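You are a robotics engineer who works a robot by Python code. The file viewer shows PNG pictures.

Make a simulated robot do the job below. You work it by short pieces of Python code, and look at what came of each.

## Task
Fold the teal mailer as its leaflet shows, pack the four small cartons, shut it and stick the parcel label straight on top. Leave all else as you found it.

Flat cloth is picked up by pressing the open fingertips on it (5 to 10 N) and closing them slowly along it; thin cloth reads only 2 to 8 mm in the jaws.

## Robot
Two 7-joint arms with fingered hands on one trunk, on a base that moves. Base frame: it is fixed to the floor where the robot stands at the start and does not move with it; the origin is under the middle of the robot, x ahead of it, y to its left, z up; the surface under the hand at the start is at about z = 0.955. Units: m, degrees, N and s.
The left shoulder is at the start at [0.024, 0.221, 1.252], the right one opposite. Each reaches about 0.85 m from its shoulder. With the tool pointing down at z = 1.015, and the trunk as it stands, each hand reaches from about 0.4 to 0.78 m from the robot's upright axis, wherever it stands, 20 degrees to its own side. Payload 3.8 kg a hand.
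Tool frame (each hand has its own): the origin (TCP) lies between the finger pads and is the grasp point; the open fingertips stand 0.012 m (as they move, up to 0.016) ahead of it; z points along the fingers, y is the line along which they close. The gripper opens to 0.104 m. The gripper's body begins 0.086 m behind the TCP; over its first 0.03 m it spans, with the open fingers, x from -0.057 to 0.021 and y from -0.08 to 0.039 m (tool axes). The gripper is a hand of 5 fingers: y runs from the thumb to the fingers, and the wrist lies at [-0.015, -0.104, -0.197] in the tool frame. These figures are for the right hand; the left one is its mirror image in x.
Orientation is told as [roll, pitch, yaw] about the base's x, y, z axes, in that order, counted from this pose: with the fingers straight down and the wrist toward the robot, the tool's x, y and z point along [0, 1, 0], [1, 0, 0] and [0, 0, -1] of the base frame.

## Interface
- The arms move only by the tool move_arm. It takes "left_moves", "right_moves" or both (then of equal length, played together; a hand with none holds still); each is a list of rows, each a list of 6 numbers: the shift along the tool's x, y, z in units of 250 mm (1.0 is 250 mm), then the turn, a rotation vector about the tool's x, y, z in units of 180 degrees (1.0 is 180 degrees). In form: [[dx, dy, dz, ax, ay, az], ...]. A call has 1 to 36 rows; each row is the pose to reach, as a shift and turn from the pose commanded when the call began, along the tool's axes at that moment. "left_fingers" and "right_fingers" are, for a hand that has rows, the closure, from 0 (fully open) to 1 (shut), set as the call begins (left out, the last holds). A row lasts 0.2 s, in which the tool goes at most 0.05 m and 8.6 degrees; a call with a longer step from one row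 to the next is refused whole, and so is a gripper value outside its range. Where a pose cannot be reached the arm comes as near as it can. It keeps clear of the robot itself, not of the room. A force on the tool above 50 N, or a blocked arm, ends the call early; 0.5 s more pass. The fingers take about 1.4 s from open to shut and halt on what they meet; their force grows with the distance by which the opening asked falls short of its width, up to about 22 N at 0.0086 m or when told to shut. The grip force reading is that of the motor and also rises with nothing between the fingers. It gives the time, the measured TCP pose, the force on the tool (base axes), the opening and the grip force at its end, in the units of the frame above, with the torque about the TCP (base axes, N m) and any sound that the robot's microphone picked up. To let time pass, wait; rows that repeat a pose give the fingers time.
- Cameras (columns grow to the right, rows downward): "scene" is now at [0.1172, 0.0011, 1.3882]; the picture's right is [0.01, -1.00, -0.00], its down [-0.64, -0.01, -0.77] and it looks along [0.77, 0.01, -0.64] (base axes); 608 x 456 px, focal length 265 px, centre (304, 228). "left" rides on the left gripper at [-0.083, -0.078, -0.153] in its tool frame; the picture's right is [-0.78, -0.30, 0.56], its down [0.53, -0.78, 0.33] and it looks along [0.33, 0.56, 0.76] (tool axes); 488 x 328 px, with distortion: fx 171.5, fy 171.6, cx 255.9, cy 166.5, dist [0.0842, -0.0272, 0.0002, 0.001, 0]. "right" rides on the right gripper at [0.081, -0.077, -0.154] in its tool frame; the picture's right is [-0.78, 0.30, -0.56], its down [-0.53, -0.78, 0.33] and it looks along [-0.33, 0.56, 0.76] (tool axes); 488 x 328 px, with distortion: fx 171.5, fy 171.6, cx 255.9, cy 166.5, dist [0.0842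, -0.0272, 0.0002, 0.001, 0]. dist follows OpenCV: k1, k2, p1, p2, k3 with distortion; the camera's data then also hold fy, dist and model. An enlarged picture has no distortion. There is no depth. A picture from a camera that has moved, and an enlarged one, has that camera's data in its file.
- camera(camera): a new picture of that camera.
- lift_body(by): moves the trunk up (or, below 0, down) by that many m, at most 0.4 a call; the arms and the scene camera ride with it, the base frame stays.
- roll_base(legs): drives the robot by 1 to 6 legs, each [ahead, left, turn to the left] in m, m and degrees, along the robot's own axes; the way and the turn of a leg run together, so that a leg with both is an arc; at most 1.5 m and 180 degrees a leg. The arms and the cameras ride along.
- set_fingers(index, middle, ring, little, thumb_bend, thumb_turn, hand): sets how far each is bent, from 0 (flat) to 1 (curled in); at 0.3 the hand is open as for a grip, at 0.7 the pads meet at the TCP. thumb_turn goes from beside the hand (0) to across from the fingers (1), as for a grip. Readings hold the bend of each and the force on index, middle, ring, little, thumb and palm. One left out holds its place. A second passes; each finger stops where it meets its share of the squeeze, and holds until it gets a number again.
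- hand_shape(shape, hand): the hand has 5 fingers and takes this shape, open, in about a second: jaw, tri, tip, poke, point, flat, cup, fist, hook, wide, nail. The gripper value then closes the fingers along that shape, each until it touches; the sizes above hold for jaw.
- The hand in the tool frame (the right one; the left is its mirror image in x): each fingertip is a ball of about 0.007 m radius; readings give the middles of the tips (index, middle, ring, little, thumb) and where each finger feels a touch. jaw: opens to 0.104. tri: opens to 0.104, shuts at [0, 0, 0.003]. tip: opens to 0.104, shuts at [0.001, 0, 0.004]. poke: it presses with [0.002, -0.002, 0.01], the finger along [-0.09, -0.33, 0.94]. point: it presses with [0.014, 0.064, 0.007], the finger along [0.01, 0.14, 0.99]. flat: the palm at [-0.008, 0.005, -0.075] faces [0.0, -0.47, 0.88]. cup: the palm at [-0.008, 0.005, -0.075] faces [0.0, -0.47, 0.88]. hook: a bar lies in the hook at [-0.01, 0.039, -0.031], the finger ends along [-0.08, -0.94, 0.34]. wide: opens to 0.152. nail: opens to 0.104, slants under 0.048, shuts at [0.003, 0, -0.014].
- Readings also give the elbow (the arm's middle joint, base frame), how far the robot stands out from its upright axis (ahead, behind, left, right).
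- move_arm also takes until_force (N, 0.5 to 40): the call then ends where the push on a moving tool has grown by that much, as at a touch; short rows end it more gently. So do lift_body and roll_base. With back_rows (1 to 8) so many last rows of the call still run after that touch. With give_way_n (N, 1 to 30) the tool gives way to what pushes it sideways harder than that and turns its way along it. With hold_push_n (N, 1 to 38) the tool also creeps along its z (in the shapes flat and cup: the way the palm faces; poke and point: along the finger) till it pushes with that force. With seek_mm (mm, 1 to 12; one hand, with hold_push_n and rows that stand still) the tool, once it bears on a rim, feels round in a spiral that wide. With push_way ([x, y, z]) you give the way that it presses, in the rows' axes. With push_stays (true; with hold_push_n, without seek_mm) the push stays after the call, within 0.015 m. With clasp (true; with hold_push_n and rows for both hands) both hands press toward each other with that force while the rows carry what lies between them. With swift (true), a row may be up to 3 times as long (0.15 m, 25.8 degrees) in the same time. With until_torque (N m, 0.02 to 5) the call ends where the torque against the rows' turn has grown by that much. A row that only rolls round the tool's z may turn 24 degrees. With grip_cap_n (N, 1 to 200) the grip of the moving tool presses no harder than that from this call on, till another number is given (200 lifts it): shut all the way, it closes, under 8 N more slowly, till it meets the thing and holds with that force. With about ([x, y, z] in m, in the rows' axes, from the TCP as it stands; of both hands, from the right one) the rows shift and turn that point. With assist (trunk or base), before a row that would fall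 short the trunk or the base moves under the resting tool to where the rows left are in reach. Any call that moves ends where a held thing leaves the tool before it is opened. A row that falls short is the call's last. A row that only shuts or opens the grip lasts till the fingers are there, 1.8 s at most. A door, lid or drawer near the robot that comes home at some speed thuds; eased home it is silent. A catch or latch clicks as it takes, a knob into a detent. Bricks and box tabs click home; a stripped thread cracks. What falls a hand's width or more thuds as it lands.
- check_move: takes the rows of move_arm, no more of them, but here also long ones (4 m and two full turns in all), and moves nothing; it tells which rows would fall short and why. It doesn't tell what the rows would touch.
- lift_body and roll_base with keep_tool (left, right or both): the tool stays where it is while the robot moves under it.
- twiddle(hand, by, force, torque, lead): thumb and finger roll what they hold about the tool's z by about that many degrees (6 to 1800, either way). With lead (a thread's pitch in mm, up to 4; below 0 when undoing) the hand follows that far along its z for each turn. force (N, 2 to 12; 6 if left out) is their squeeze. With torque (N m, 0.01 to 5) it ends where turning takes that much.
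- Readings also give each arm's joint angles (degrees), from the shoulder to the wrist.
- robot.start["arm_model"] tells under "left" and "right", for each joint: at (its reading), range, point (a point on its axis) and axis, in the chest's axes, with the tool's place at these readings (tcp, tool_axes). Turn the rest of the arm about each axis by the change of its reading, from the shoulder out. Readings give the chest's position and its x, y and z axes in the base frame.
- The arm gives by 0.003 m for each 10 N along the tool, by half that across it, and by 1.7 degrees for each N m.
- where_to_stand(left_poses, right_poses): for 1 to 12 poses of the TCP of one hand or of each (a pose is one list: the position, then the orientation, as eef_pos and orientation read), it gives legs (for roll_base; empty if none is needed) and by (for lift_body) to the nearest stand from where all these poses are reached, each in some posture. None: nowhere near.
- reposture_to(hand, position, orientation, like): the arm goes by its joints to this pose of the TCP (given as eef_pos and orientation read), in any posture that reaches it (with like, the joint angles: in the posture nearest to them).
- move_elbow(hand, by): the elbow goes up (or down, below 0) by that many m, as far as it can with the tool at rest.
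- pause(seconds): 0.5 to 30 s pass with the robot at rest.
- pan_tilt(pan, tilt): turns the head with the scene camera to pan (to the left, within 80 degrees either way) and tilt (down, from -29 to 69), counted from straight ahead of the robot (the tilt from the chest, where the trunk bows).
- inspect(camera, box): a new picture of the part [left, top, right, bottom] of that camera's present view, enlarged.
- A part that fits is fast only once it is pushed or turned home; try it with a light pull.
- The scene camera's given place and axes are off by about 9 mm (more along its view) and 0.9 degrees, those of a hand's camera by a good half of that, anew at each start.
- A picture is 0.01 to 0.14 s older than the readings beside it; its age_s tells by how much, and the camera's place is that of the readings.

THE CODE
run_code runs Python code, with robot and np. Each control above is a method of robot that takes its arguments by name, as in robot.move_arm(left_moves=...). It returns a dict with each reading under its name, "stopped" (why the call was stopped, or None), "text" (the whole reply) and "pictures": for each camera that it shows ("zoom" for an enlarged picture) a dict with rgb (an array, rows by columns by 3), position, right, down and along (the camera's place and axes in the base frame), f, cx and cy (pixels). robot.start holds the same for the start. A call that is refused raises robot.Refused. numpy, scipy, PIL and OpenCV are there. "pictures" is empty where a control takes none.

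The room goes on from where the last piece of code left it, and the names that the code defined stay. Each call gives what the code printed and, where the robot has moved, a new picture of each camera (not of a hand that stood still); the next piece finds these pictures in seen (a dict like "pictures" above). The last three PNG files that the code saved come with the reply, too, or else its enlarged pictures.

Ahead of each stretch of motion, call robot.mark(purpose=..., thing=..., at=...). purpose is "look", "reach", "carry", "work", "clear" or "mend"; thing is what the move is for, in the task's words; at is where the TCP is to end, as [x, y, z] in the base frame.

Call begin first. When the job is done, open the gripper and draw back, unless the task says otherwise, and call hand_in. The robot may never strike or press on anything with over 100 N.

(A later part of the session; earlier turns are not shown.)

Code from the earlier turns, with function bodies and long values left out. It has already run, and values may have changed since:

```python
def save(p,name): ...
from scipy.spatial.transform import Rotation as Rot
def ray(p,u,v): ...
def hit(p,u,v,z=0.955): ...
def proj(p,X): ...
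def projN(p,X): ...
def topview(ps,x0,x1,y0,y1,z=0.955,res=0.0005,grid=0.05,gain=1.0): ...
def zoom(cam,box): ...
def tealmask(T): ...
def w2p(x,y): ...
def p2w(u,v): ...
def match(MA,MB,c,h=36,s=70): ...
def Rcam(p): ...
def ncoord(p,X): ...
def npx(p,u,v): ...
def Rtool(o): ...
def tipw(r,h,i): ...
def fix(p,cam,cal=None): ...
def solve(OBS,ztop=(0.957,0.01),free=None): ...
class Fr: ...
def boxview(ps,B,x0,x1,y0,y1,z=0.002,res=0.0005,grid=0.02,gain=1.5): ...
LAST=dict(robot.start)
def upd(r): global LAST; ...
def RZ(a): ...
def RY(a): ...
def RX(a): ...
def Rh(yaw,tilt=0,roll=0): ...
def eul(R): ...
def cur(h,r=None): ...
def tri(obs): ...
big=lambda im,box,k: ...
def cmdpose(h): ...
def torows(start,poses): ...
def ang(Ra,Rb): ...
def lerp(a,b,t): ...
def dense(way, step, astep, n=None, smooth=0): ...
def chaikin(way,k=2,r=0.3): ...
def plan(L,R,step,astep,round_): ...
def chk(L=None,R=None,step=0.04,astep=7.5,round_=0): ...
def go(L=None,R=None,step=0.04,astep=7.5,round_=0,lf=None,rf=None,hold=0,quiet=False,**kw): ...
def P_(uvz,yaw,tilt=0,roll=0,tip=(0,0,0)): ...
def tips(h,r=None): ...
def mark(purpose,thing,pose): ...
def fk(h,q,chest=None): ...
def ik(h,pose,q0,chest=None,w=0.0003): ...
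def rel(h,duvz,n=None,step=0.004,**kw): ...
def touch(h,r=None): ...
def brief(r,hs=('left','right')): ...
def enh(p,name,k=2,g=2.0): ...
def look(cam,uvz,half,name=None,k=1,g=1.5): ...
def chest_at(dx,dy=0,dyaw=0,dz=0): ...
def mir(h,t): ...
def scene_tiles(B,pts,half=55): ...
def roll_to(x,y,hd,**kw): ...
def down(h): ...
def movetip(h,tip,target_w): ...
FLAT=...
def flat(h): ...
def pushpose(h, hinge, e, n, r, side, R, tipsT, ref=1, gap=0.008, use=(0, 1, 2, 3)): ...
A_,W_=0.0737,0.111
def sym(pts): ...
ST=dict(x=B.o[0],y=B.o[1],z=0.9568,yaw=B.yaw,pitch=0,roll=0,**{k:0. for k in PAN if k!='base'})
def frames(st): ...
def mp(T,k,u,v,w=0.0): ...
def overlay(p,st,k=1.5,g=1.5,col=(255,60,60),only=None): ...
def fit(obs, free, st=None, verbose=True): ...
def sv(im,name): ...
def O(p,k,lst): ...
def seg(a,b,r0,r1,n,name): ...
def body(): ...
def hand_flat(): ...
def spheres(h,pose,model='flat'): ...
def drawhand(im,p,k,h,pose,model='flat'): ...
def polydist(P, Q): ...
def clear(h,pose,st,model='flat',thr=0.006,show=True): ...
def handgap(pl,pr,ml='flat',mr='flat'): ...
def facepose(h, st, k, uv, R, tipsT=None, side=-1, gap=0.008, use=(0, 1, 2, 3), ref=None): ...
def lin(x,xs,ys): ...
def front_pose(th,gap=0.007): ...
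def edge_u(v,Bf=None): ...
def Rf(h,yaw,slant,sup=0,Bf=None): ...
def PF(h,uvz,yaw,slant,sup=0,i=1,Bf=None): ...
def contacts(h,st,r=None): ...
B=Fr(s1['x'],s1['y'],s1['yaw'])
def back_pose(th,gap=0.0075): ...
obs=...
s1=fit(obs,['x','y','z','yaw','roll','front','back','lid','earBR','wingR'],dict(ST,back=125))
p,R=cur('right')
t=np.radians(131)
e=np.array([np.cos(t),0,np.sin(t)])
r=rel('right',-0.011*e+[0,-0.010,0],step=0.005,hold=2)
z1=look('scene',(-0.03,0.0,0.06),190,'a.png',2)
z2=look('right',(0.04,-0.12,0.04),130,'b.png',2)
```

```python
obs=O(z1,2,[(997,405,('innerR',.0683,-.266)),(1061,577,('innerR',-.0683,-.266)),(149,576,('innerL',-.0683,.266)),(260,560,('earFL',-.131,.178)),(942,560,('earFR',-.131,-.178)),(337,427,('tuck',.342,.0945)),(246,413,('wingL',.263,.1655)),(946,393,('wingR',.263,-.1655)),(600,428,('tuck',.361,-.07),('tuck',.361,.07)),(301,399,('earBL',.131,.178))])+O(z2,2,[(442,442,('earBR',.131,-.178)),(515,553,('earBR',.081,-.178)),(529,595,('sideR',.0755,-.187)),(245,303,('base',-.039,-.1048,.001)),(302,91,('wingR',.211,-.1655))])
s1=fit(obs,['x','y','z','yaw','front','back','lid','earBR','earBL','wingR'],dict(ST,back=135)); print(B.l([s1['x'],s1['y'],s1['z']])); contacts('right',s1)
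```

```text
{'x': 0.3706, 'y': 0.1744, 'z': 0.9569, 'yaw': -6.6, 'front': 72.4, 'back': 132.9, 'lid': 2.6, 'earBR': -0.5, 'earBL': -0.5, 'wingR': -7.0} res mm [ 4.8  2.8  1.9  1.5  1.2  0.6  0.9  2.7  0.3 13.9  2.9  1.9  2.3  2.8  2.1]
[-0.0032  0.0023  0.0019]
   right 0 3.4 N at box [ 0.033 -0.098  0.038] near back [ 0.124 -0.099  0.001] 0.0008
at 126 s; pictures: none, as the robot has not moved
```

```python
p,R=cur('right'); hinge=B.w([0.071,0,0.002]); ax=B.R@np.array([0,-1.,0])
tip=p+R@FLAT[0]
def arc(da,dv=0,dr=0):
    d=tip-hinge; d2=Rot.from_rotvec(ax*np.radians(da)).apply(d); return (p+d2-d+B.R@[0,dv,0],R)
mark("work","mailer's back wall: bend over",arc(9))
r=go(None,[arc(3),arc(6),arc(9)],step=0.004,hold=2); print(r.get('right_mean force'),tips('right')[0]); brief(r,['left'])
z1=look('scene',(-0.03,0.0,0.06),190); z2=look('right',(0.04,-0.12,0.04),130)
sv(overlay(z1,dict(s1,back=142),2),'a.png'); sv(overlay(z2,dict(s1,back=142),2),'b.png')
```

```text
right t 127.8 box [ 0.027  -0.1863 -0.0018] ori [22.3, -9.8, 78.4] F [ 3.1 -1.9  1.5] ff [4.1, 0.0, 0.0, 0.1, 0.0, 0.0] op 0.0962 q [49.0, 36.5, -40.4, 70.4, 103.0, -93.8, -58.1]
   touch [[0.0125, 0.0952, -0.0199], None, None, None, None]
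[2.81, -2.01, 3.35] [ 0.0366 -0.0972  0.0414]
left t 127.8 box [-0.0244  0.1419 -0.0442] ori [-5.5, -19.3, -90.0] F [-1.7 -0.2 25.1] ff [0.0, 10.7, 14.6, 0.2, 0.1, 0.1] op 0.0959 q [14.6, 41.2, -16.3, 98.3, 96.6, -78.3, -66.9]
   touch [None, [0.0111, 0.1051, -0.0161], [0.0328, 0.0965, -0.0213], None, None]
at 128 s; pictures: scene, right, a.png, b.png
```

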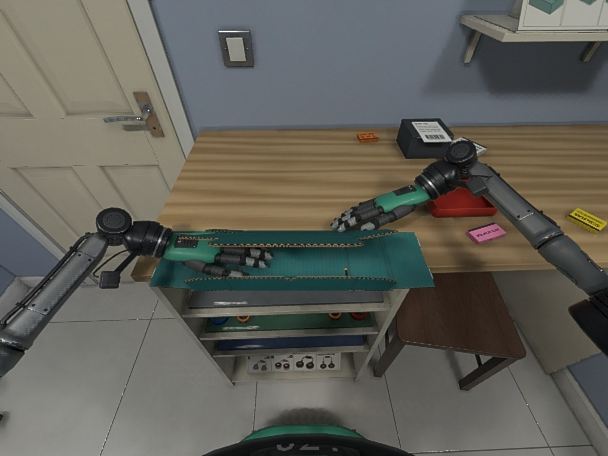

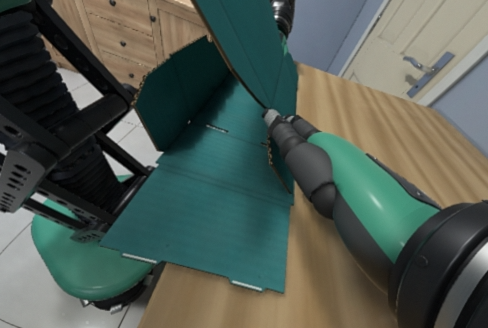

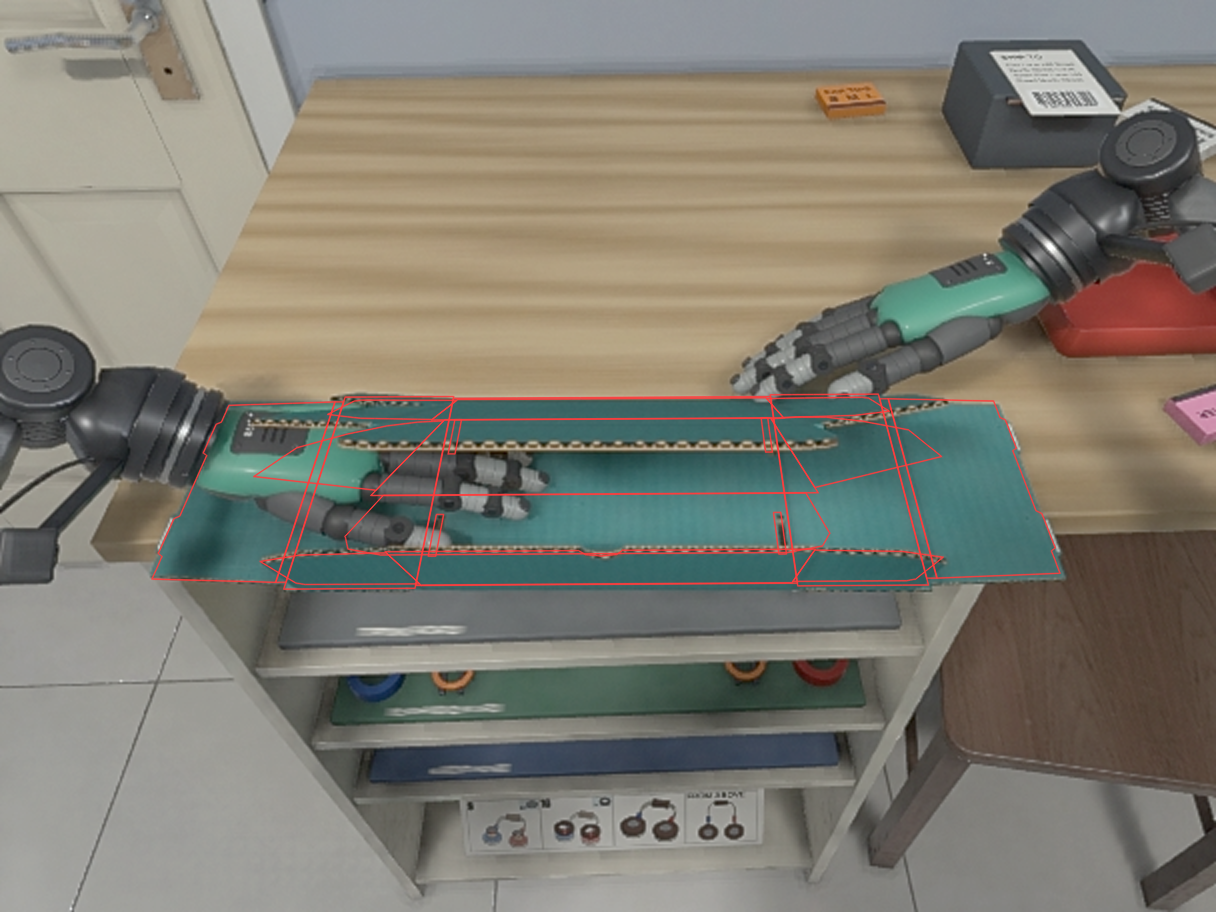

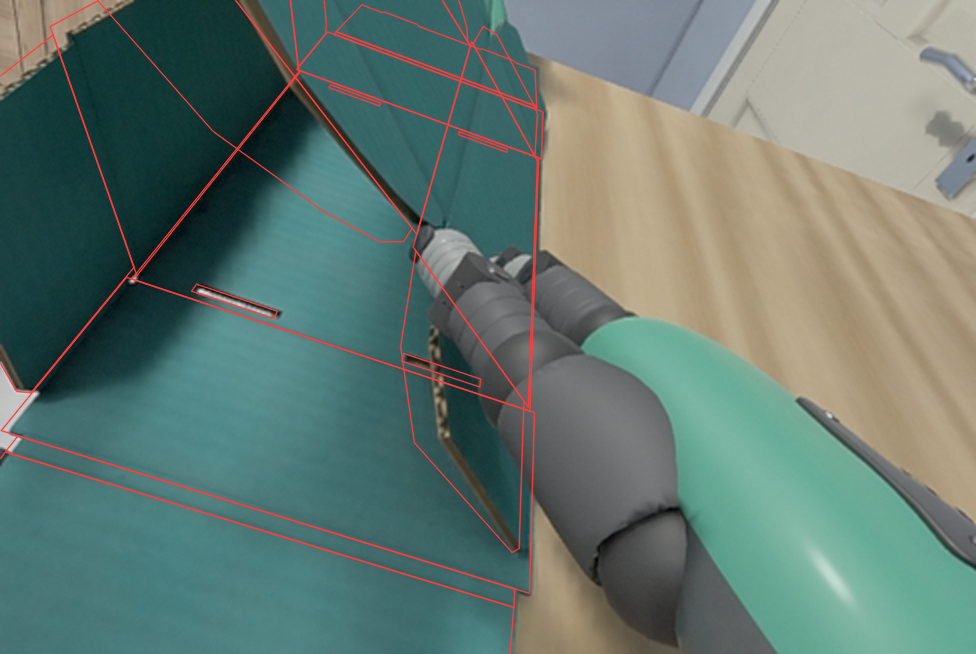

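```python
t=np.radians(139); n=np.array([np.sin(t),0,-np.cos(t)])
r=rel('right',-0.0075*n,step=0.003,hold=2); print(r.get('right_mean force'),tips('right')[0]); brief(r,['left'])
z1=look('scene',(-0.03,0.0,0.06),190); z2=look('right',(0.04,-0.12,0.04),130)
sv(overlay(z1,dict(s1,back=142),2),'a.png'); sv(overlay(z2,dict(s1,back=142),2),'b.png')
```

```text
right t 129.2 box [ 0.0214 -0.187  -0.0052] ori [22.5, -10.3, 77.7] F [ 6.6 -2.2  5.1] ff [9.0, 0.0, 0.0, 0.0, 0.0, 0.0] op 0.0 q [47.4, 37.4, -39.7, 71.7, 103.5, -92.8, -57.9]
   touch [[0.0119, 0.0971, -0.0221], None, None, None, None]
[5.75, -4.53, 5.33] [ 0.033  -0.0966  0.04  ]
left t 129.2 box [-0.0239  0.1414 -0.0463] ori [-5.4, -19.5, -90.1] F [-2.   2.2 27.2] ff [0.1, 10.8, 15.4, 0.5, 0.1, 0.0] op 0.0959 q [14.2, 41.2, -16.1, 98.4, 96.8, -78.1, -67.2]
   touch [None, [0.0115, 0.1048, -0.0156], [0.0331, 0.0968, -0.0214], [0.0553, 0.0741, -0.0308], None]
at 129 s; pictures: scene, right, a.png, b.png
```

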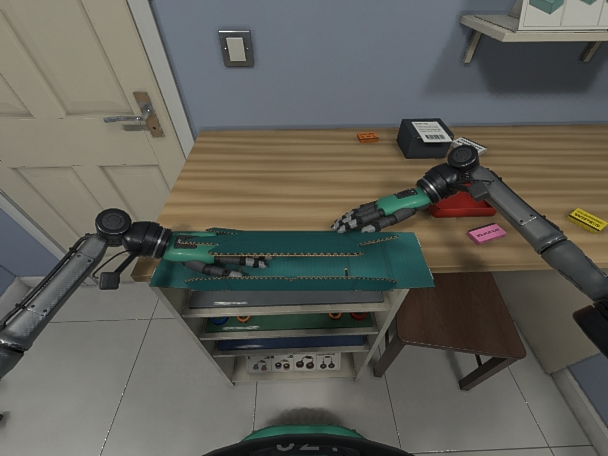

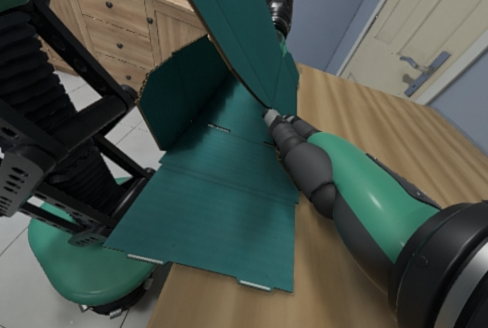

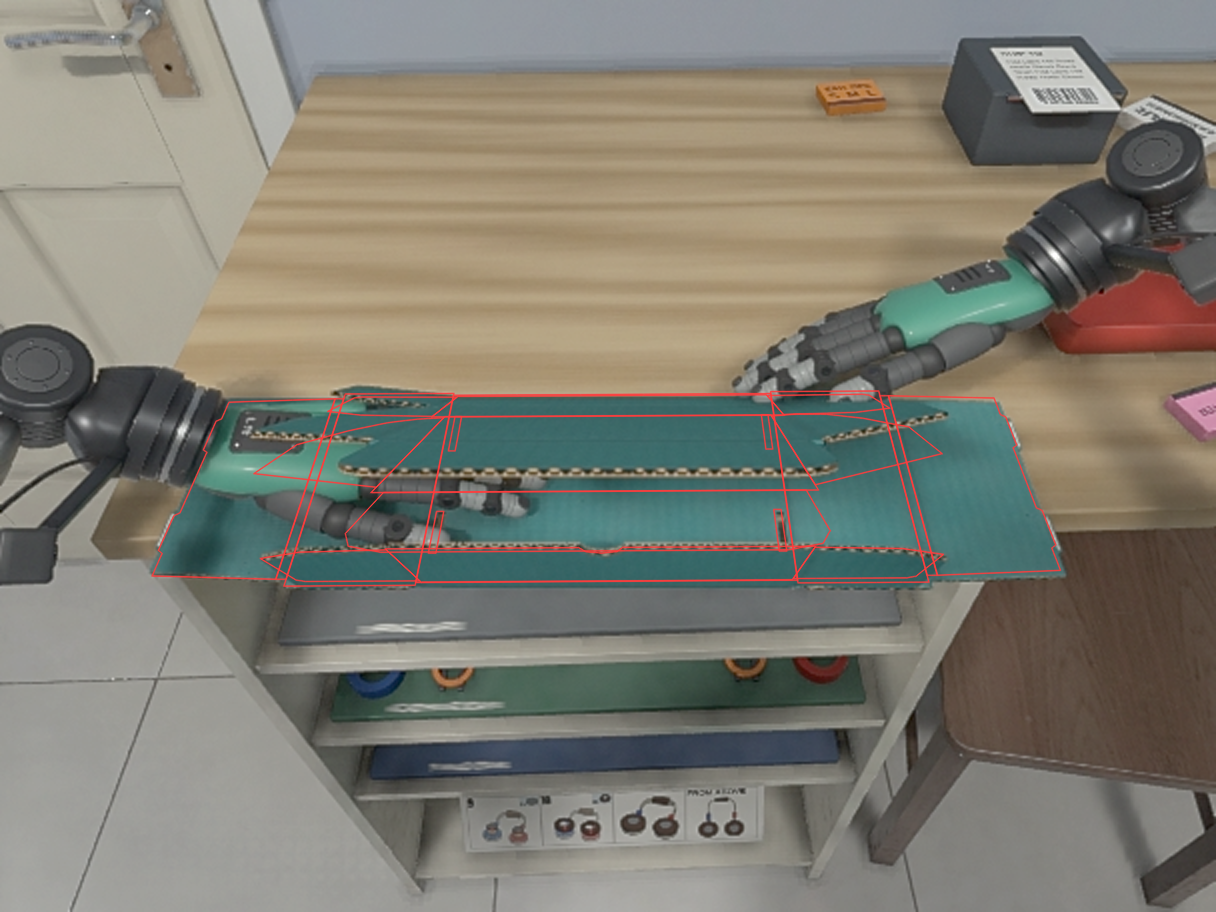

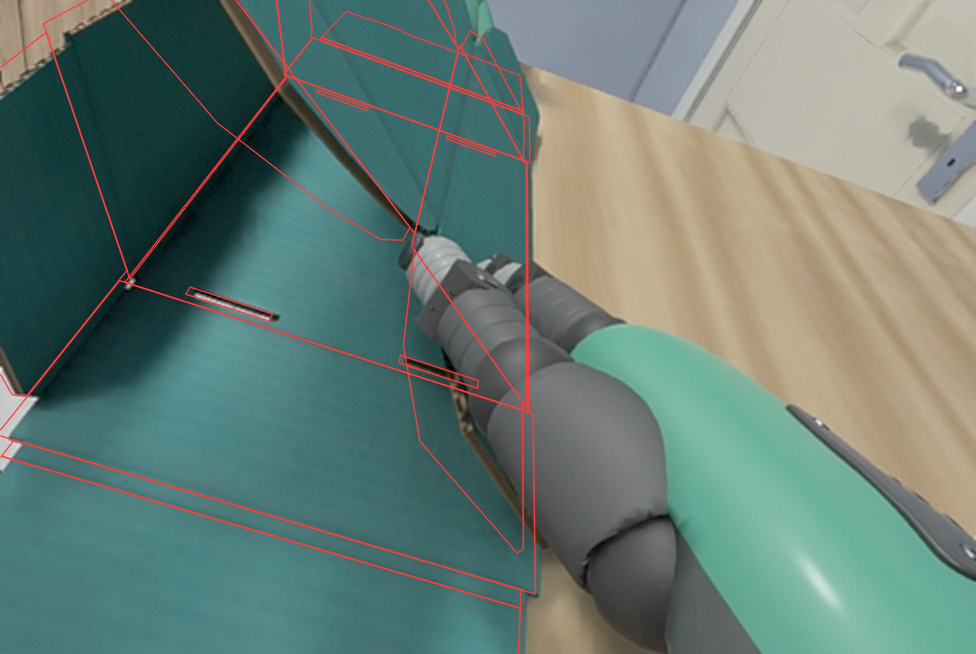

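```python
def back_out(th,gap):
    R=Rf('right',lin(th,[70,90,142],[98,102,98]),lin(th,[70,90,142],[18,18,26]),lin(th,[70,90,142],[15,20,25]))
    return facepose('right',dict(ST,back=th),'back',(A_+0.052,-0.097),R,gap=gap,ref=0)
W=[back_out(t,0.008) for t in range(130,69,-10)]
r=chk(None,W)
mark("clear","mailer's back wall",W[-1])
r=go(None,W,step=0.01,astep=4,hold=2); print(r.get('right_mean force'),tips('right')[0])
z1=look('scene',(0.03,0.0,0.10),190,'a.png',2); z2=look('right',(0.05,-0.12,0.05),130,'b.png',2)
```

```text
3 rows: every row is in reach
right fingertips at the last pose, as now bent (base frame): [[0.464, 0.072, 1.002], [0.484, 0.084, 0.994], [0.506, 0.073, 0.99], [0.528, 0.049, 0.989], [0.437, 0.028, 1.017]]
right t 132.1 box [ 0.098  -0.1759  0.0007] ori [15.7, -18.5, 84.7] F [-0.6 -0.2 15.5] ff [0.0, 0.0, 0.0, 0.1, 15.5, 0.0] op 0.0 q [63.7, 20.8, -40.8, 34.6, 100.9, -99.2, -82.1]
   touch [None, None, None, None, [0.0521, 0.058, -0.0423]]
[0.12, 0.48, 11.91] [ 0.094  -0.0917  0.0575]
at 132 s; pictures: scene, right, a.png, b.png
```

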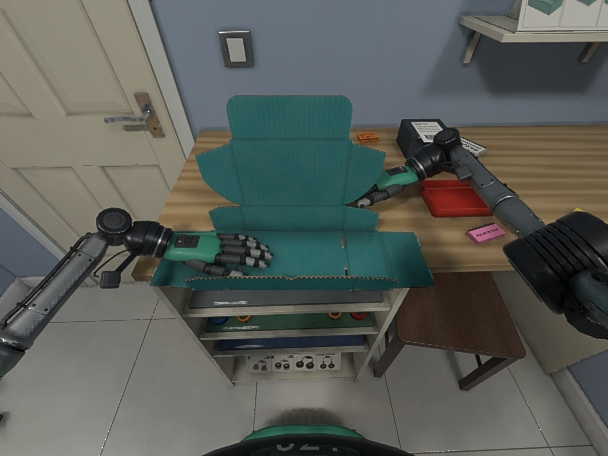

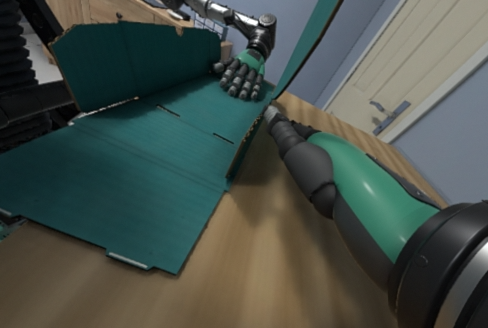

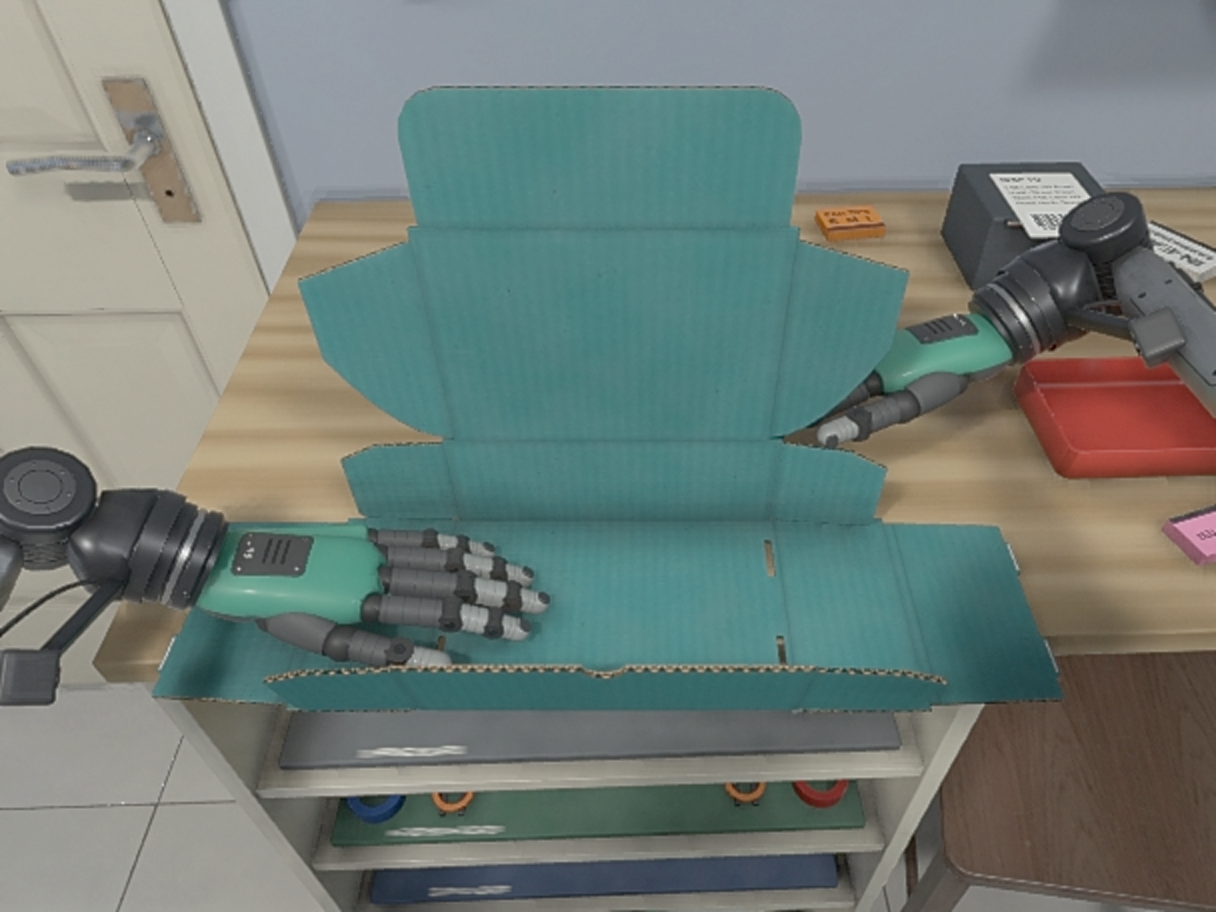

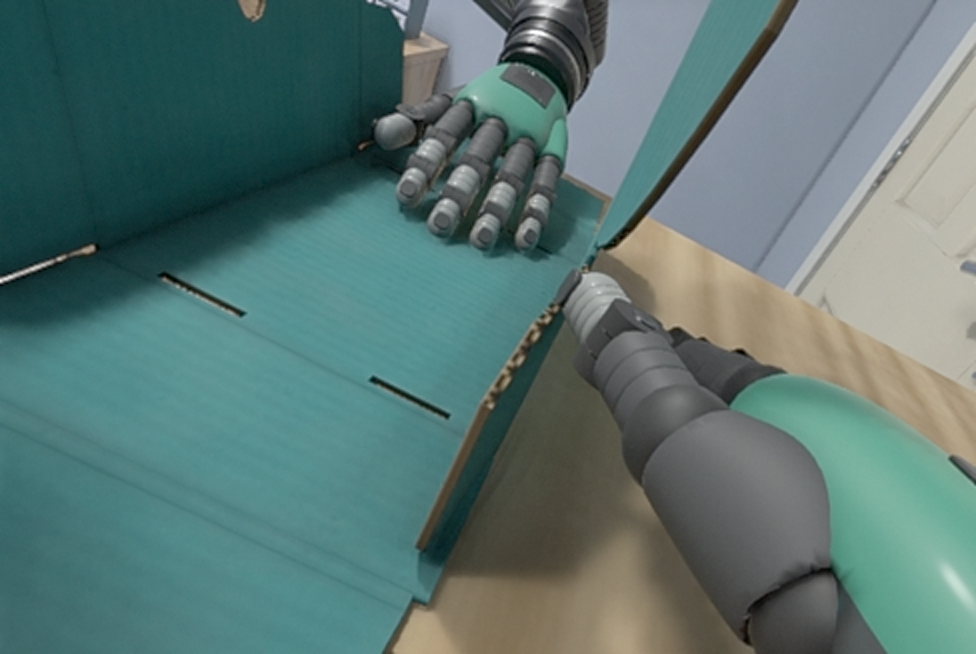

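```python
p,R=cmdpose('right')
W=[(p+B.R@[0.0,-0.006,0.011],R),(p+B.R@[0.012,-0.03,0.014],RZ(-6)@R),(p+B.R@[0.02,-0.06,0.012],RZ(-14)@R)]
r=chk(None,W)
r=go(None,W,step=0.012,astep=4,hold=1); print(tips('right'))
z1=look('scene',(0.03,0.0,0.10),190,'a.png',2); z2=look('right',(0.05,-0.12,0.05),130,'b.png',2)
```

```text
3 rows: every row is in reach
right fingertips at the last pose, as now bent (base frame): [[0.497, 0.007, 1.013], [0.52, 0.013, 1.007], [0.54, -0.002, 1.004], [0.555, -0.031, 1.003], [0.459, -0.029, 1.033]]
right t 134.9 box [ 0.123  -0.2362  0.0077] ori [14.6, -17.6, 70.7] F [-0.7 -0.6  0. ] ff [0.0, 0.0, 0.1, 0.1, 0.1, 0.0] op 0.0 q [60.8, 28.4, -36.0, 39.4, 100.8, -92.6, -75.9]
[[ 0.1377 -0.1544  0.0591]
 [ 0.1616 -0.1466  0.0547]
 [ 0.1823 -0.16    0.0517]
 [ 0.2    -0.1872  0.0502]
 [ 0.1054 -0.1934  0.0778]]
at 135 s; pictures: scene, right, a.png, b.png
```

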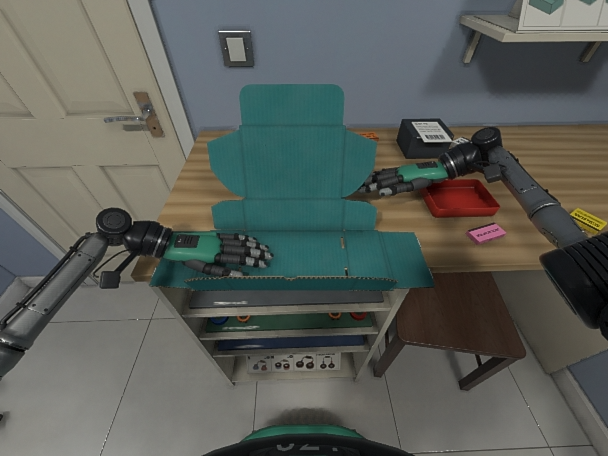

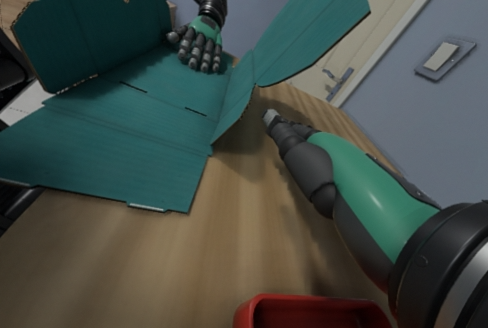

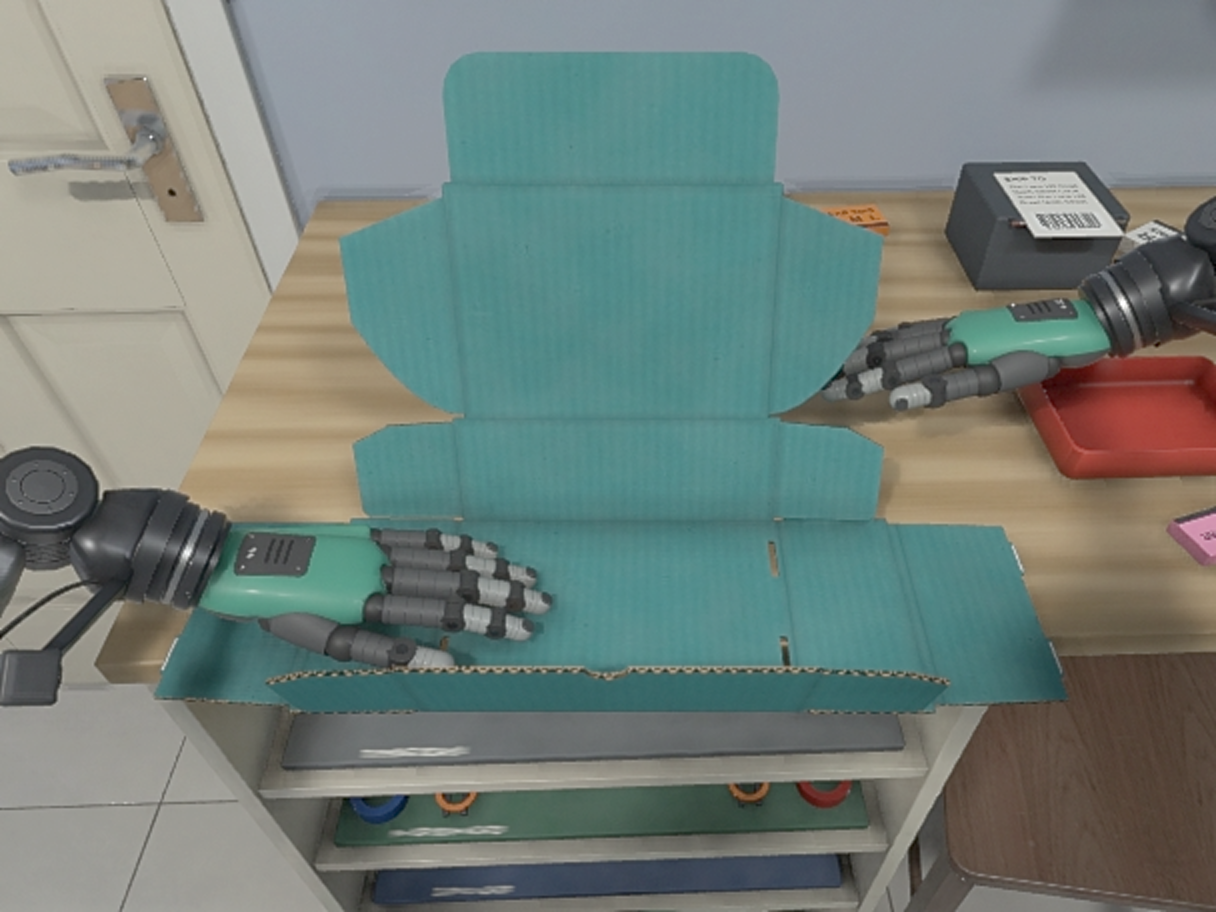

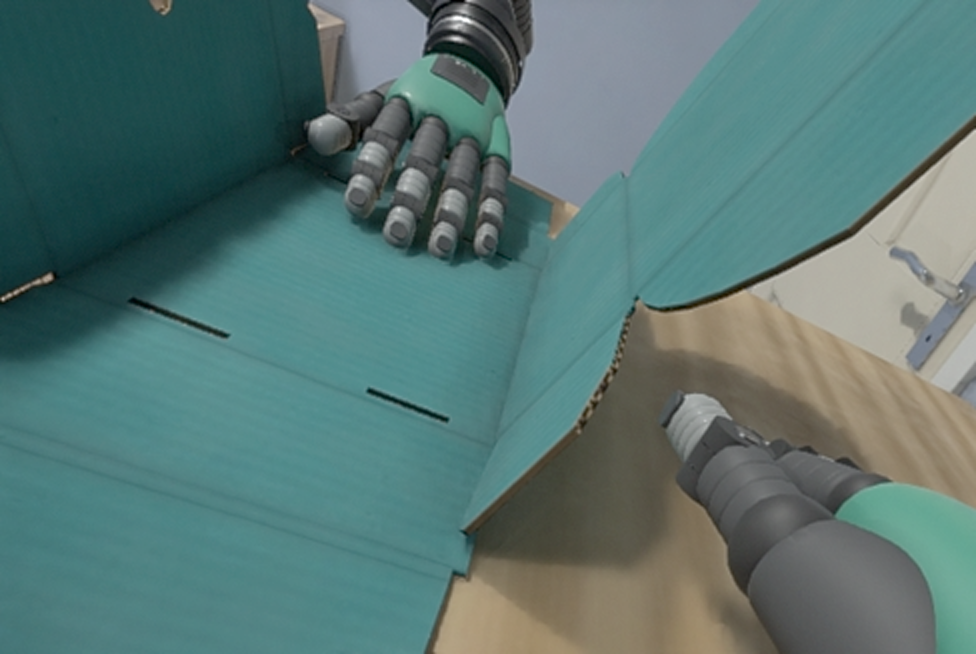

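```python
obs=O(z1,2,[(1003,527,('innerR',.0683,-.266)),(1068,701,('innerR',-.0683,-.266)),(156,697,('innerL',-.0683,.266)),(773,558,('base',.039,-.1048,.001)),(267,682,('earFL',-.131,.178)),(949,682,('earFR',-.131,-.178)),(442,183,('lid',.2925,.1)),(783,183,('lid',.2925,-.1)),(340,239,('wingL',.263,.1655)),(882,236,('wingR',.263,-.1655)),(600,52,('tuck',.361,-.07),('tuck',.361,.07)),(354,442,('earBL',.131,.178)),(883,447,('earBR',.131,-.178)),(454,419,('back',.1485,.108)),(780,419,('back',.1485,-.108))])+O(z2,2,[(580,431,('earBR',.131,-.178)),(466,531,('earBR',.081,-.178)),(467,575,('sideR',.0755,-.187)),(179,317,('base',-.039,-.1048,.001)),(408,405,('base',.039,-.1048,.001)),(854,231,('wingR',.211,-.1655)),(634,308,('back',.1485,-.108))])
s1=fit(obs,['x','y','z','yaw','front','back','lid','earBR','earBL','wingR','tuck'],dict(ST,back=65)); print(B.l([s1['x'],s1['y'],s1['z']]))
```

```text
{'x': 0.3709, 'y': 0.1726, 'z': 0.9565, 'yaw': -7.1, 'front': 71.9, 'back': 67.5, 'lid': 2.1, 'earBR': 3.1, 'earBL': -0.2, 'wingR': -10.8, 'tuck': 1.9} res mm [1.9 2.  2.2 1.1 0.3 0.3 2.  1.9 0.5 0.7 1.1 0.2 1.8 1.4 1.1 0.7 0.5 1.8 0.9 1.2 1.  0.9]
[-0.0027  0.0005  0.0015]
at 135 s; pictures: none, as the robot has not moved
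```

```python
B=Fr(s1['x'],s1['y'],s1['yaw']); ST.update({k:s1[k] for k in ('x','y','yaw','front','back','lid','earBR','wingR')}); ST['lid']=0
def earB_state(h,a):
    S='R' if h=='right' else 'L'
    return dict(ST,back=lin(a,[-15,0,25,60,90,120,150],[68,70,84,82,72,64,59]),**{'earB'+S:a})
def earB_pose(h,a,gap=0.0075):
    s=-1 if h=='right' else 1; S='R' if h=='right' else 'L'
    R=Rf(h,-s*lin(a,[0,40,90,150],[80,84,80,56]),lin(a,[0,90,150],[18,20,32]),lin(a,[0,90,150],[5,0,0]))
    return facepose(h,earB_state(h,a),'earB'+S,(A_+0.036,s*(0.108+lin(a,[0,60,150],[0.052,0.05,0.05]))),R,gap=gap,use=(0,1),)
q=LAST['right_joint angles']
for a in (0,20,40,60,75,90,105,120,135,148):
    pz=earB_pose('right',a); q,e1,e2=ik('right',pz,q); print(a,q.round(0),round(e1,4),B.l(pz[0]+pz[1]@FLAT[0]).round(3),B.l(pz[0]+pz[1]@FLAT[1]).round(3)); clear('right',pz,earB_state('right',a),thr=0.005)
print(tips('right')[:2])
```

```text
0 [ 37.  43. -28.  73. 104. -78. -72.] 0.0 [ 0.093 -0.16   0.033] [ 0.117 -0.152  0.034]
    earBR/index -5 [0.114, -0.175, -0.003]
20 [ 34.  45. -26.  79. 105. -79. -72.] 0.0 [ 0.069 -0.159  0.039] [ 0.092 -0.149  0.04 ]
    earBR/index -1 [0.11, -0.159, -0.008]
40 [ 33.  47. -26.  83. 106. -79. -72.] 0.0 [ 0.051 -0.152  0.041] [ 0.074 -0.141  0.042]
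    earBR/index -1 [0.11, -0.159, -0.008]
60 [ 28.  50. -25.  91. 105. -74. -69.] 0.0 [ 0.035 -0.142  0.043] [ 0.058 -0.132  0.044]
    earBR/index -1 [0.109, -0.163, -0.008] earBR/middle 2 
75 [ 23.  53. -23.  97. 106. -71. -67.] 0.0 [ 0.017 -0.137  0.046] [ 0.04  -0.127  0.048]
    earBR/index 3  earBR/middle -1 [0.111, -0.154, -0.008]
90 [ 22.  53. -23. 101. 104. -68. -64.] 0.0 [ 0.014 -0.125  0.05 ] [ 0.038 -0.116  0.052]
    earBR/middle -1 [0.11, -0.158, -0.007]
105 [ 20.  56. -23. 109.  97. -63. -52.] 0.0 [ 0.017 -0.109  0.053] [ 0.041 -0.102  0.054]
    earBR/middle -1 [0.11, -0.158, -0.008]
120 [ 21.  57. -25. 114.  88. -60. -39.] 0.0 [ 0.023 -0.094  0.054] [ 0.047 -0.09   0.055]
    earBR/middle -1 [0.11, -0.158, -0.008]
135 [ 23.  55. -27. 119.  78. -60. -25.] 0.0 [ 0.03  -0.08   0.053] [ 0.055 -0.078  0.053]
    earBR/middle -1 [0.11, -0.158, -0.008]
148 [ 25.  53. -30. 121.  69. -63. -14.] 0.0 [ 0.039 -0.069  0.05 ] [ 0.064 -0.07   0.05 ]
    earBR/ring 3  earBR/middle -1 [0.11, -0.158, -0.008]
[[ 0.1464 -0.1493  0.0591]
 [ 0.1699 -0.1405  0.0547]]
at 135 s; pictures: none, as the robot has not moved
```

```python
p0=earB_pose('right',0,0.02); p0=(p0[0]+B.R@[0,-0.006,0],p0[1])
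for pz in dense([cur('right'),p0,earB_pose('right',0)],0.01,8,8): clear('right',pz,ST,thr=0.004)
W=[p0]+[earB_pose('right',a) for a in range(0,149,7)]
r=chk(None,W)
if 'every row' in r['text']:
    mark("work","mailer's right rear ear: fold in",W[-1])
    r=go(None,W,step=0.012,astep=5,hold=2); print(r.get('right_mean force'),tips('right')[:2])
    z1=look('scene',(0.03,-0.07,0.05),110,'a.png',2); z2=look('left',(0.05,-0.09,0.05),80,'b.png',2)
```

```text
earBR/index -3 [0.114, -0.175, -0.005]
8 rows: every row is in reach
right fingertips at the last pose, as now bent (base frame): [[0.398, 0.101, 1.003], [0.422, 0.096, 1.003], [0.435, 0.075, 1.007], [0.437, 0.043, 1.016], [0.35, 0.088, 1.025]]
right t 139.5 box [-0.0041 -0.149   0.0164] ori [0.0, -6.5, 50.4] F [-0.8  0.  -0.3] ff [0.0, 0.6, 0.0, 0.0, 0.0, 0.1] op 0.096 q [28.4, 57.2, -35.2, 121.2, 71.3, -58.0, -13.1]
   touch [None, [-0.0135, 0.1146, -0.0184], None, None, None]
[-0.51, -1.02, 0.79] [[ 0.0356 -0.0642  0.0522]
 [ 0.0593 -0.068   0.0481]]
at 140 s; pictures: scene, right, a.png, b.png
```

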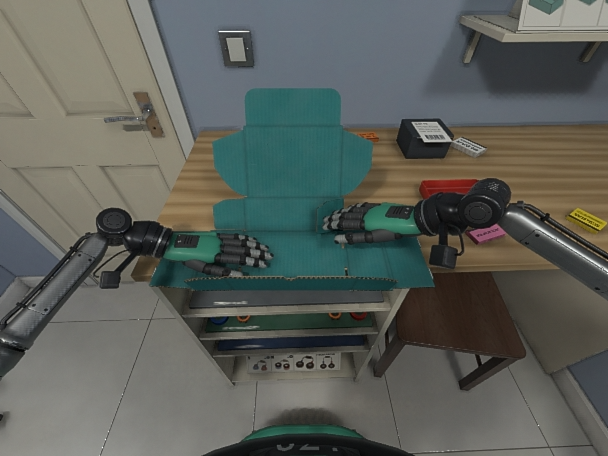

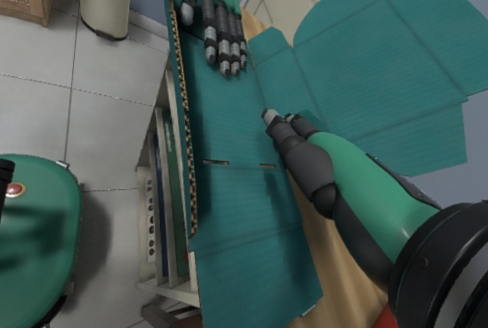

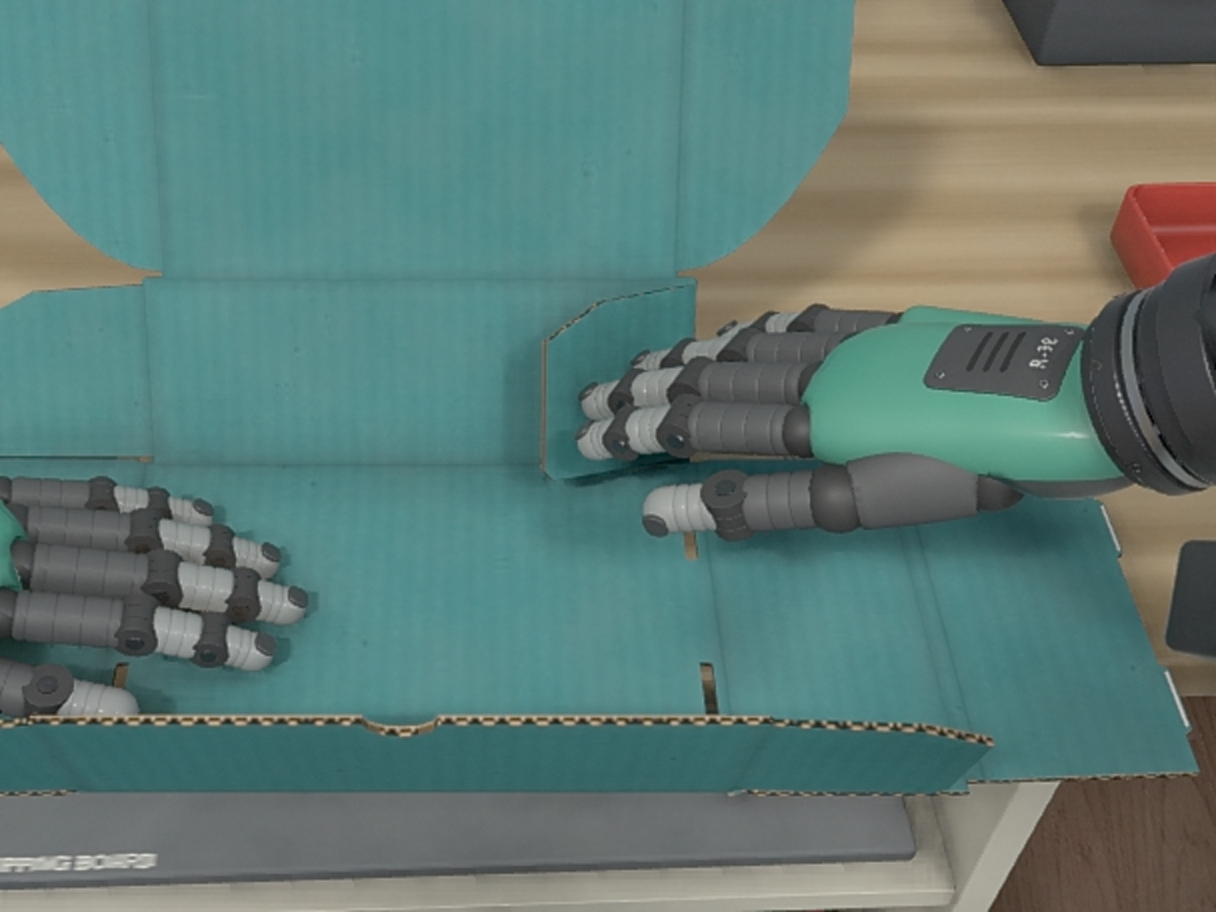

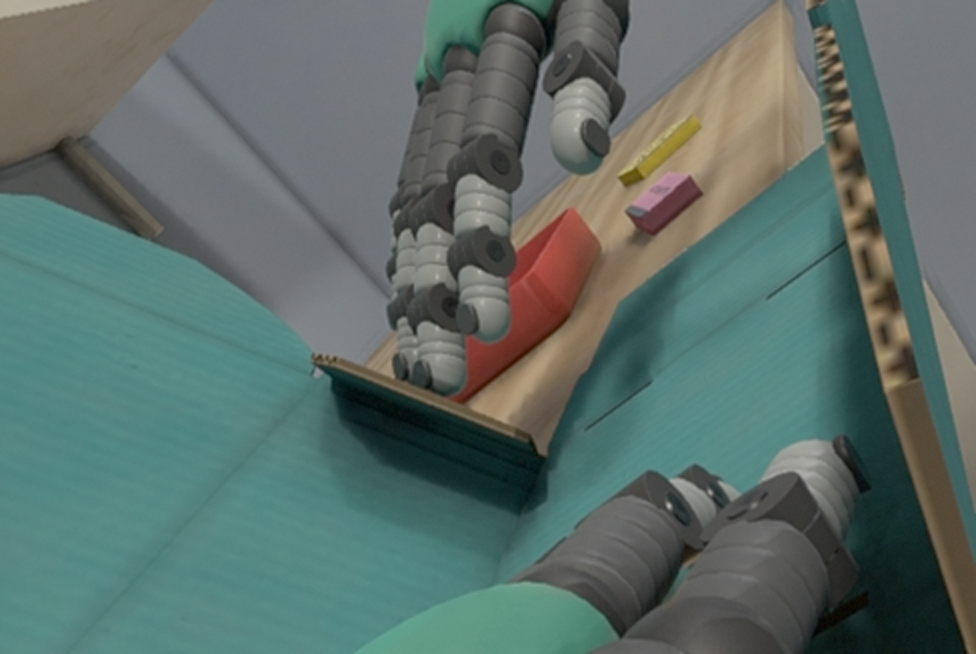

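```python
obs=O(z1,2,[(545,342,('earBR',.131,-.178)),(543,467,('earBR',.081,-.178)),(597,303,('earBR',.1435,-.153)),(695,281,('back',.1485,-.108)),(145,278,('back',.1485,.108)),(994,745,('earFR',-.131,-.178)),(1197,772,('innerR',-.0683,-.266))])+O(z2,2,[(335,362,('earBR',.131,-.178)),(530,440,('earBR',.081,-.178))])
s2=fit(obs,['back','earBR','front'],earB_state('right',148))
def earF_state(h,a):
    S='R' if h=='right' else 'L'
    return dict(ST,front=lin(a,[-15,0,25,60,90,120,150],[72,73,86,84,76,69,65]),**{'earF'+S:a})
def earF_pose(h,a,gap=0.0075,ori=None):
    s=-1 if h=='right' else 1; S='R' if h=='right' else 'L'
    y,sl,su=ori or (lin(a,[0,60,150],[52,70,88]),lin(a,[0,60,150],[36,45,58]),lin(a,[0,60,150],[0,5,10]))
    R=Rf(h,-s*y,sl,su)
    return facepose(h,earF_state(h,a),'earF'+S,(-A_-0.036,s*(0.108+0.05)),R,gap=gap,use=(0,1,2))
ST['earBR']=80
q=LAST['right_joint angles']
for a in (0,20,40,60,75,90,105,120,135,148):
    pz=earF_pose('right',a); q,e1,e2=ik('right',pz,q); print(a,q.round(0),round(e1,4),B.l(pz[0]+pz[1]@FLAT[0]).round(3),B.l(pz[0]+pz[1]@FLAT[2]).round(3)); clear('right',pz,earF_state('right',a),thr=0.008)
```

```text
{'back': 60.6, 'earBR': 150.2, 'front': 70.9} res mm [0.3 1.2 1.5 1.3 0.4 0.4 1.3 1.8 3.3]
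0 [-13. 126. -22. 144. 164.  -3. -79.] 0.0203 [-0.127 -0.135  0.031] [-0.091 -0.158  0.034]
    earFR/ring -1 [-0.11, -0.158, -0.008] earFR/little 4 
20 [-14. 133. -16. 144. 164.  -4. -74.] 0.0032 [-0.105 -0.139  0.037] [-0.067 -0.159  0.039]
    earFR/ring -1 [-0.11, -0.159, -0.007] earFR/middle 5 
40 [-17. 137.  -9. 137. 164. -13. -71.] 0.0 [-0.083 -0.144  0.041] [-0.044 -0.16   0.043]
    earFR/ring -1 [-0.112, -0.169, -0.008] earFR/middle -1 [-0.108, -0.146, -0.008]
60 [-21. 140.  -2. 130. 164. -21. -70.] 0.0 [-0.064 -0.142  0.047] [-0.023 -0.155  0.047]
    earFR/ring 5  earFR/middle -1 [-0.109, -0.157, -0.008]
75 [-23. 143.   3. 127. 164. -24. -68.] 0.0 [-0.058 -0.132  0.051] [-0.018 -0.143  0.051]
    earFR/middle -1 [-0.11, -0.158, -0.007]
90 [-25. 146.   7. 125. 164. -27. -65.] 0.0 [-0.056 -0.12   0.055] [-0.014 -0.13   0.054]
    earFR/index 4  earFR/middle -1 [-0.109, -0.16, -0.008]
105 [-29. 147.  13. 122. 157. -31. -58.] 0.0 [-0.049 -0.105  0.055] [-0.007 -0.113  0.054]
    earFR/index -1 [-0.117, -0.147, -0.008] earFR/middle -1 [-0.103, -0.168, -0.007]
120 [-33. 147.  19. 119. 150. -34. -51.] 0.0 [-0.045 -0.091  0.053] [-0.003 -0.097  0.052]
    earFR/index -1 [-0.111, -0.156, -0.008] earFR/middle 3  earBR/little 2 
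135 [-35. 147.  24. 118. 144. -37. -45.] 0.0 [-0.051 -0.078  0.051] [-0.009 -0.083  0.049]
    earFR/index -1 [-0.11, -0.158, -0.008] earFR/middle 7 
148 [-37. 147.  28. 118. 139. -40. -40.] 0.0 [-0.059 -0.07   0.048] [-0.017 -0.073  0.046]
    earFR/index -1 [-0.11, -0.158, -0.007] earFR/thumb 7
at 140 s; pictures: none, as the robot has not moved
```

```python
def earF_pose(h,a,gap=0.0075):
    s=-1 if h=='right' else 1; S='R' if h=='right' else 'L'
    R=Rf(h,-s*lin(a,[0,60,150],[72,78,92]),lin(a,[0,60,150],[28,38,54]),lin(a,[0,60,150],[0,5,12]))
    return facepose(h,earF_state(h,a),'earF'+S,(-A_-0.036,s*(0.108+0.05)),R,gap=gap,use=(0,1,2))
for a in (0,20,40,60,75,90,105,120,135,150):
    pz=earF_pose('right',a); print(a,B.l(pz[0]+pz[1]@FLAT[0]).round(3),B.l(pz[0]+pz[1]@FLAT[2]).round(3)); clear('right',pz,earF_state('right',a),thr=0.006)
W0=[earB_pose('right',a,0.009) for a in (135,120,105,90,75)]+[PF('right',(0.01,-0.165,0.05),78,22)]
W1=[PF('right',(-0.04,-0.205,0.045),76,24),PF('right',(-0.135,-0.2,0.038),72,28),earF_pose('right',0,0.02)]
for pz in dense(chaikin([W0[-1]]+W1+[earF_pose('right',0)]),0.01,8,12): clear('right',pz,ST,thr=0.006)
W2=[earF_pose('right',a) for a in range(0,151,6)]
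r=chk(None,W0+W1+W2,step=0.02)
if 'every row' in r['text']:
    mark("clear","mailer's right rear ear",W0[-1])
    r=go(None,W0,step=0.02)
    z1=look('scene',(0.03,-0.07,0.05),110,'a.png',2); z2=look('left',(0.05,-0.09,0.05),80,'b.png',2)
```

```text
0 [-0.132 -0.148  0.03 ] [-0.091 -0.158  0.034]
    earFR/ring -1 [-0.11, -0.158, -0.008] earFR/little 5 
20 [-0.109 -0.149  0.036] [-0.068 -0.158  0.039]
    earFR/ring -1 [-0.11, -0.158, -0.007] earFR/little 6 
40 [-0.09  -0.145  0.039] [-0.049 -0.153  0.04 ]
    earFR/ring -1 [-0.11, -0.16, -0.008] earFR/middle 4 
60 [-0.065 -0.145  0.045] [-0.024 -0.152  0.045]
    earFR/ring 2  earFR/middle -1 [-0.109, -0.154, -0.008]
75 [-0.058 -0.136  0.05 ] [-0.016 -0.142  0.05 ]
    earFR/middle -1 [-0.11, -0.158, -0.007]
90 [-0.057 -0.123  0.054] [-0.015 -0.128  0.053]
    earFR/middle -1 [-0.109, -0.158, -0.008]
105 [-0.055 -0.11   0.056] [-0.013 -0.113  0.055]
    earFR/index 2  earFR/middle -1 [-0.107, -0.162, -0.008]
120 [-0.049 -0.092  0.054] [-0.007 -0.095  0.052]
    earFR/index -1 [-0.114, -0.152, -0.008] earFR/middle 1 [-0.099, -0.172, -0.009] earBR/little 3 
135 [-0.051 -0.079  0.051] [-0.009 -0.08   0.049]
    earFR/index -1 [-0.11, -0.157, -0.007] earFR/middle 5 
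150 [-0.06  -0.069  0.048] [-0.018 -0.069  0.045]
    earFR/index -1 [-0.11, -0.158, -0.008]
    
    
    
    
    
    
    
    
    
    
    
    earFR/ring -1 [-0.11, -0.158, -0.007] earFR/little 5 
28 rows: every row is in reach
right fingertips at the last pose, as now bent (base frame): [[0.303, 0.114, 1.007], [0.325, 0.117, 0.997], [0.347, 0.104, 1.0], [0.365, 0.081, 1.015], [0.271, 0.09, 1.043]]
right t 141.4 box [-0.0192 -0.2587  0.0028] ori [0.1, -15.8, 70.8] F [ 0.5 -0.   0.3] ff [0.0, 0.0, 0.0, 0.0, 0.0, 0.1] op 0.096 q [13.7, 68.4, -20.4, 105.5, 115.4, -61.9, -68.9]
at 141 s; pictures: scene, right, a.png, b.png
```

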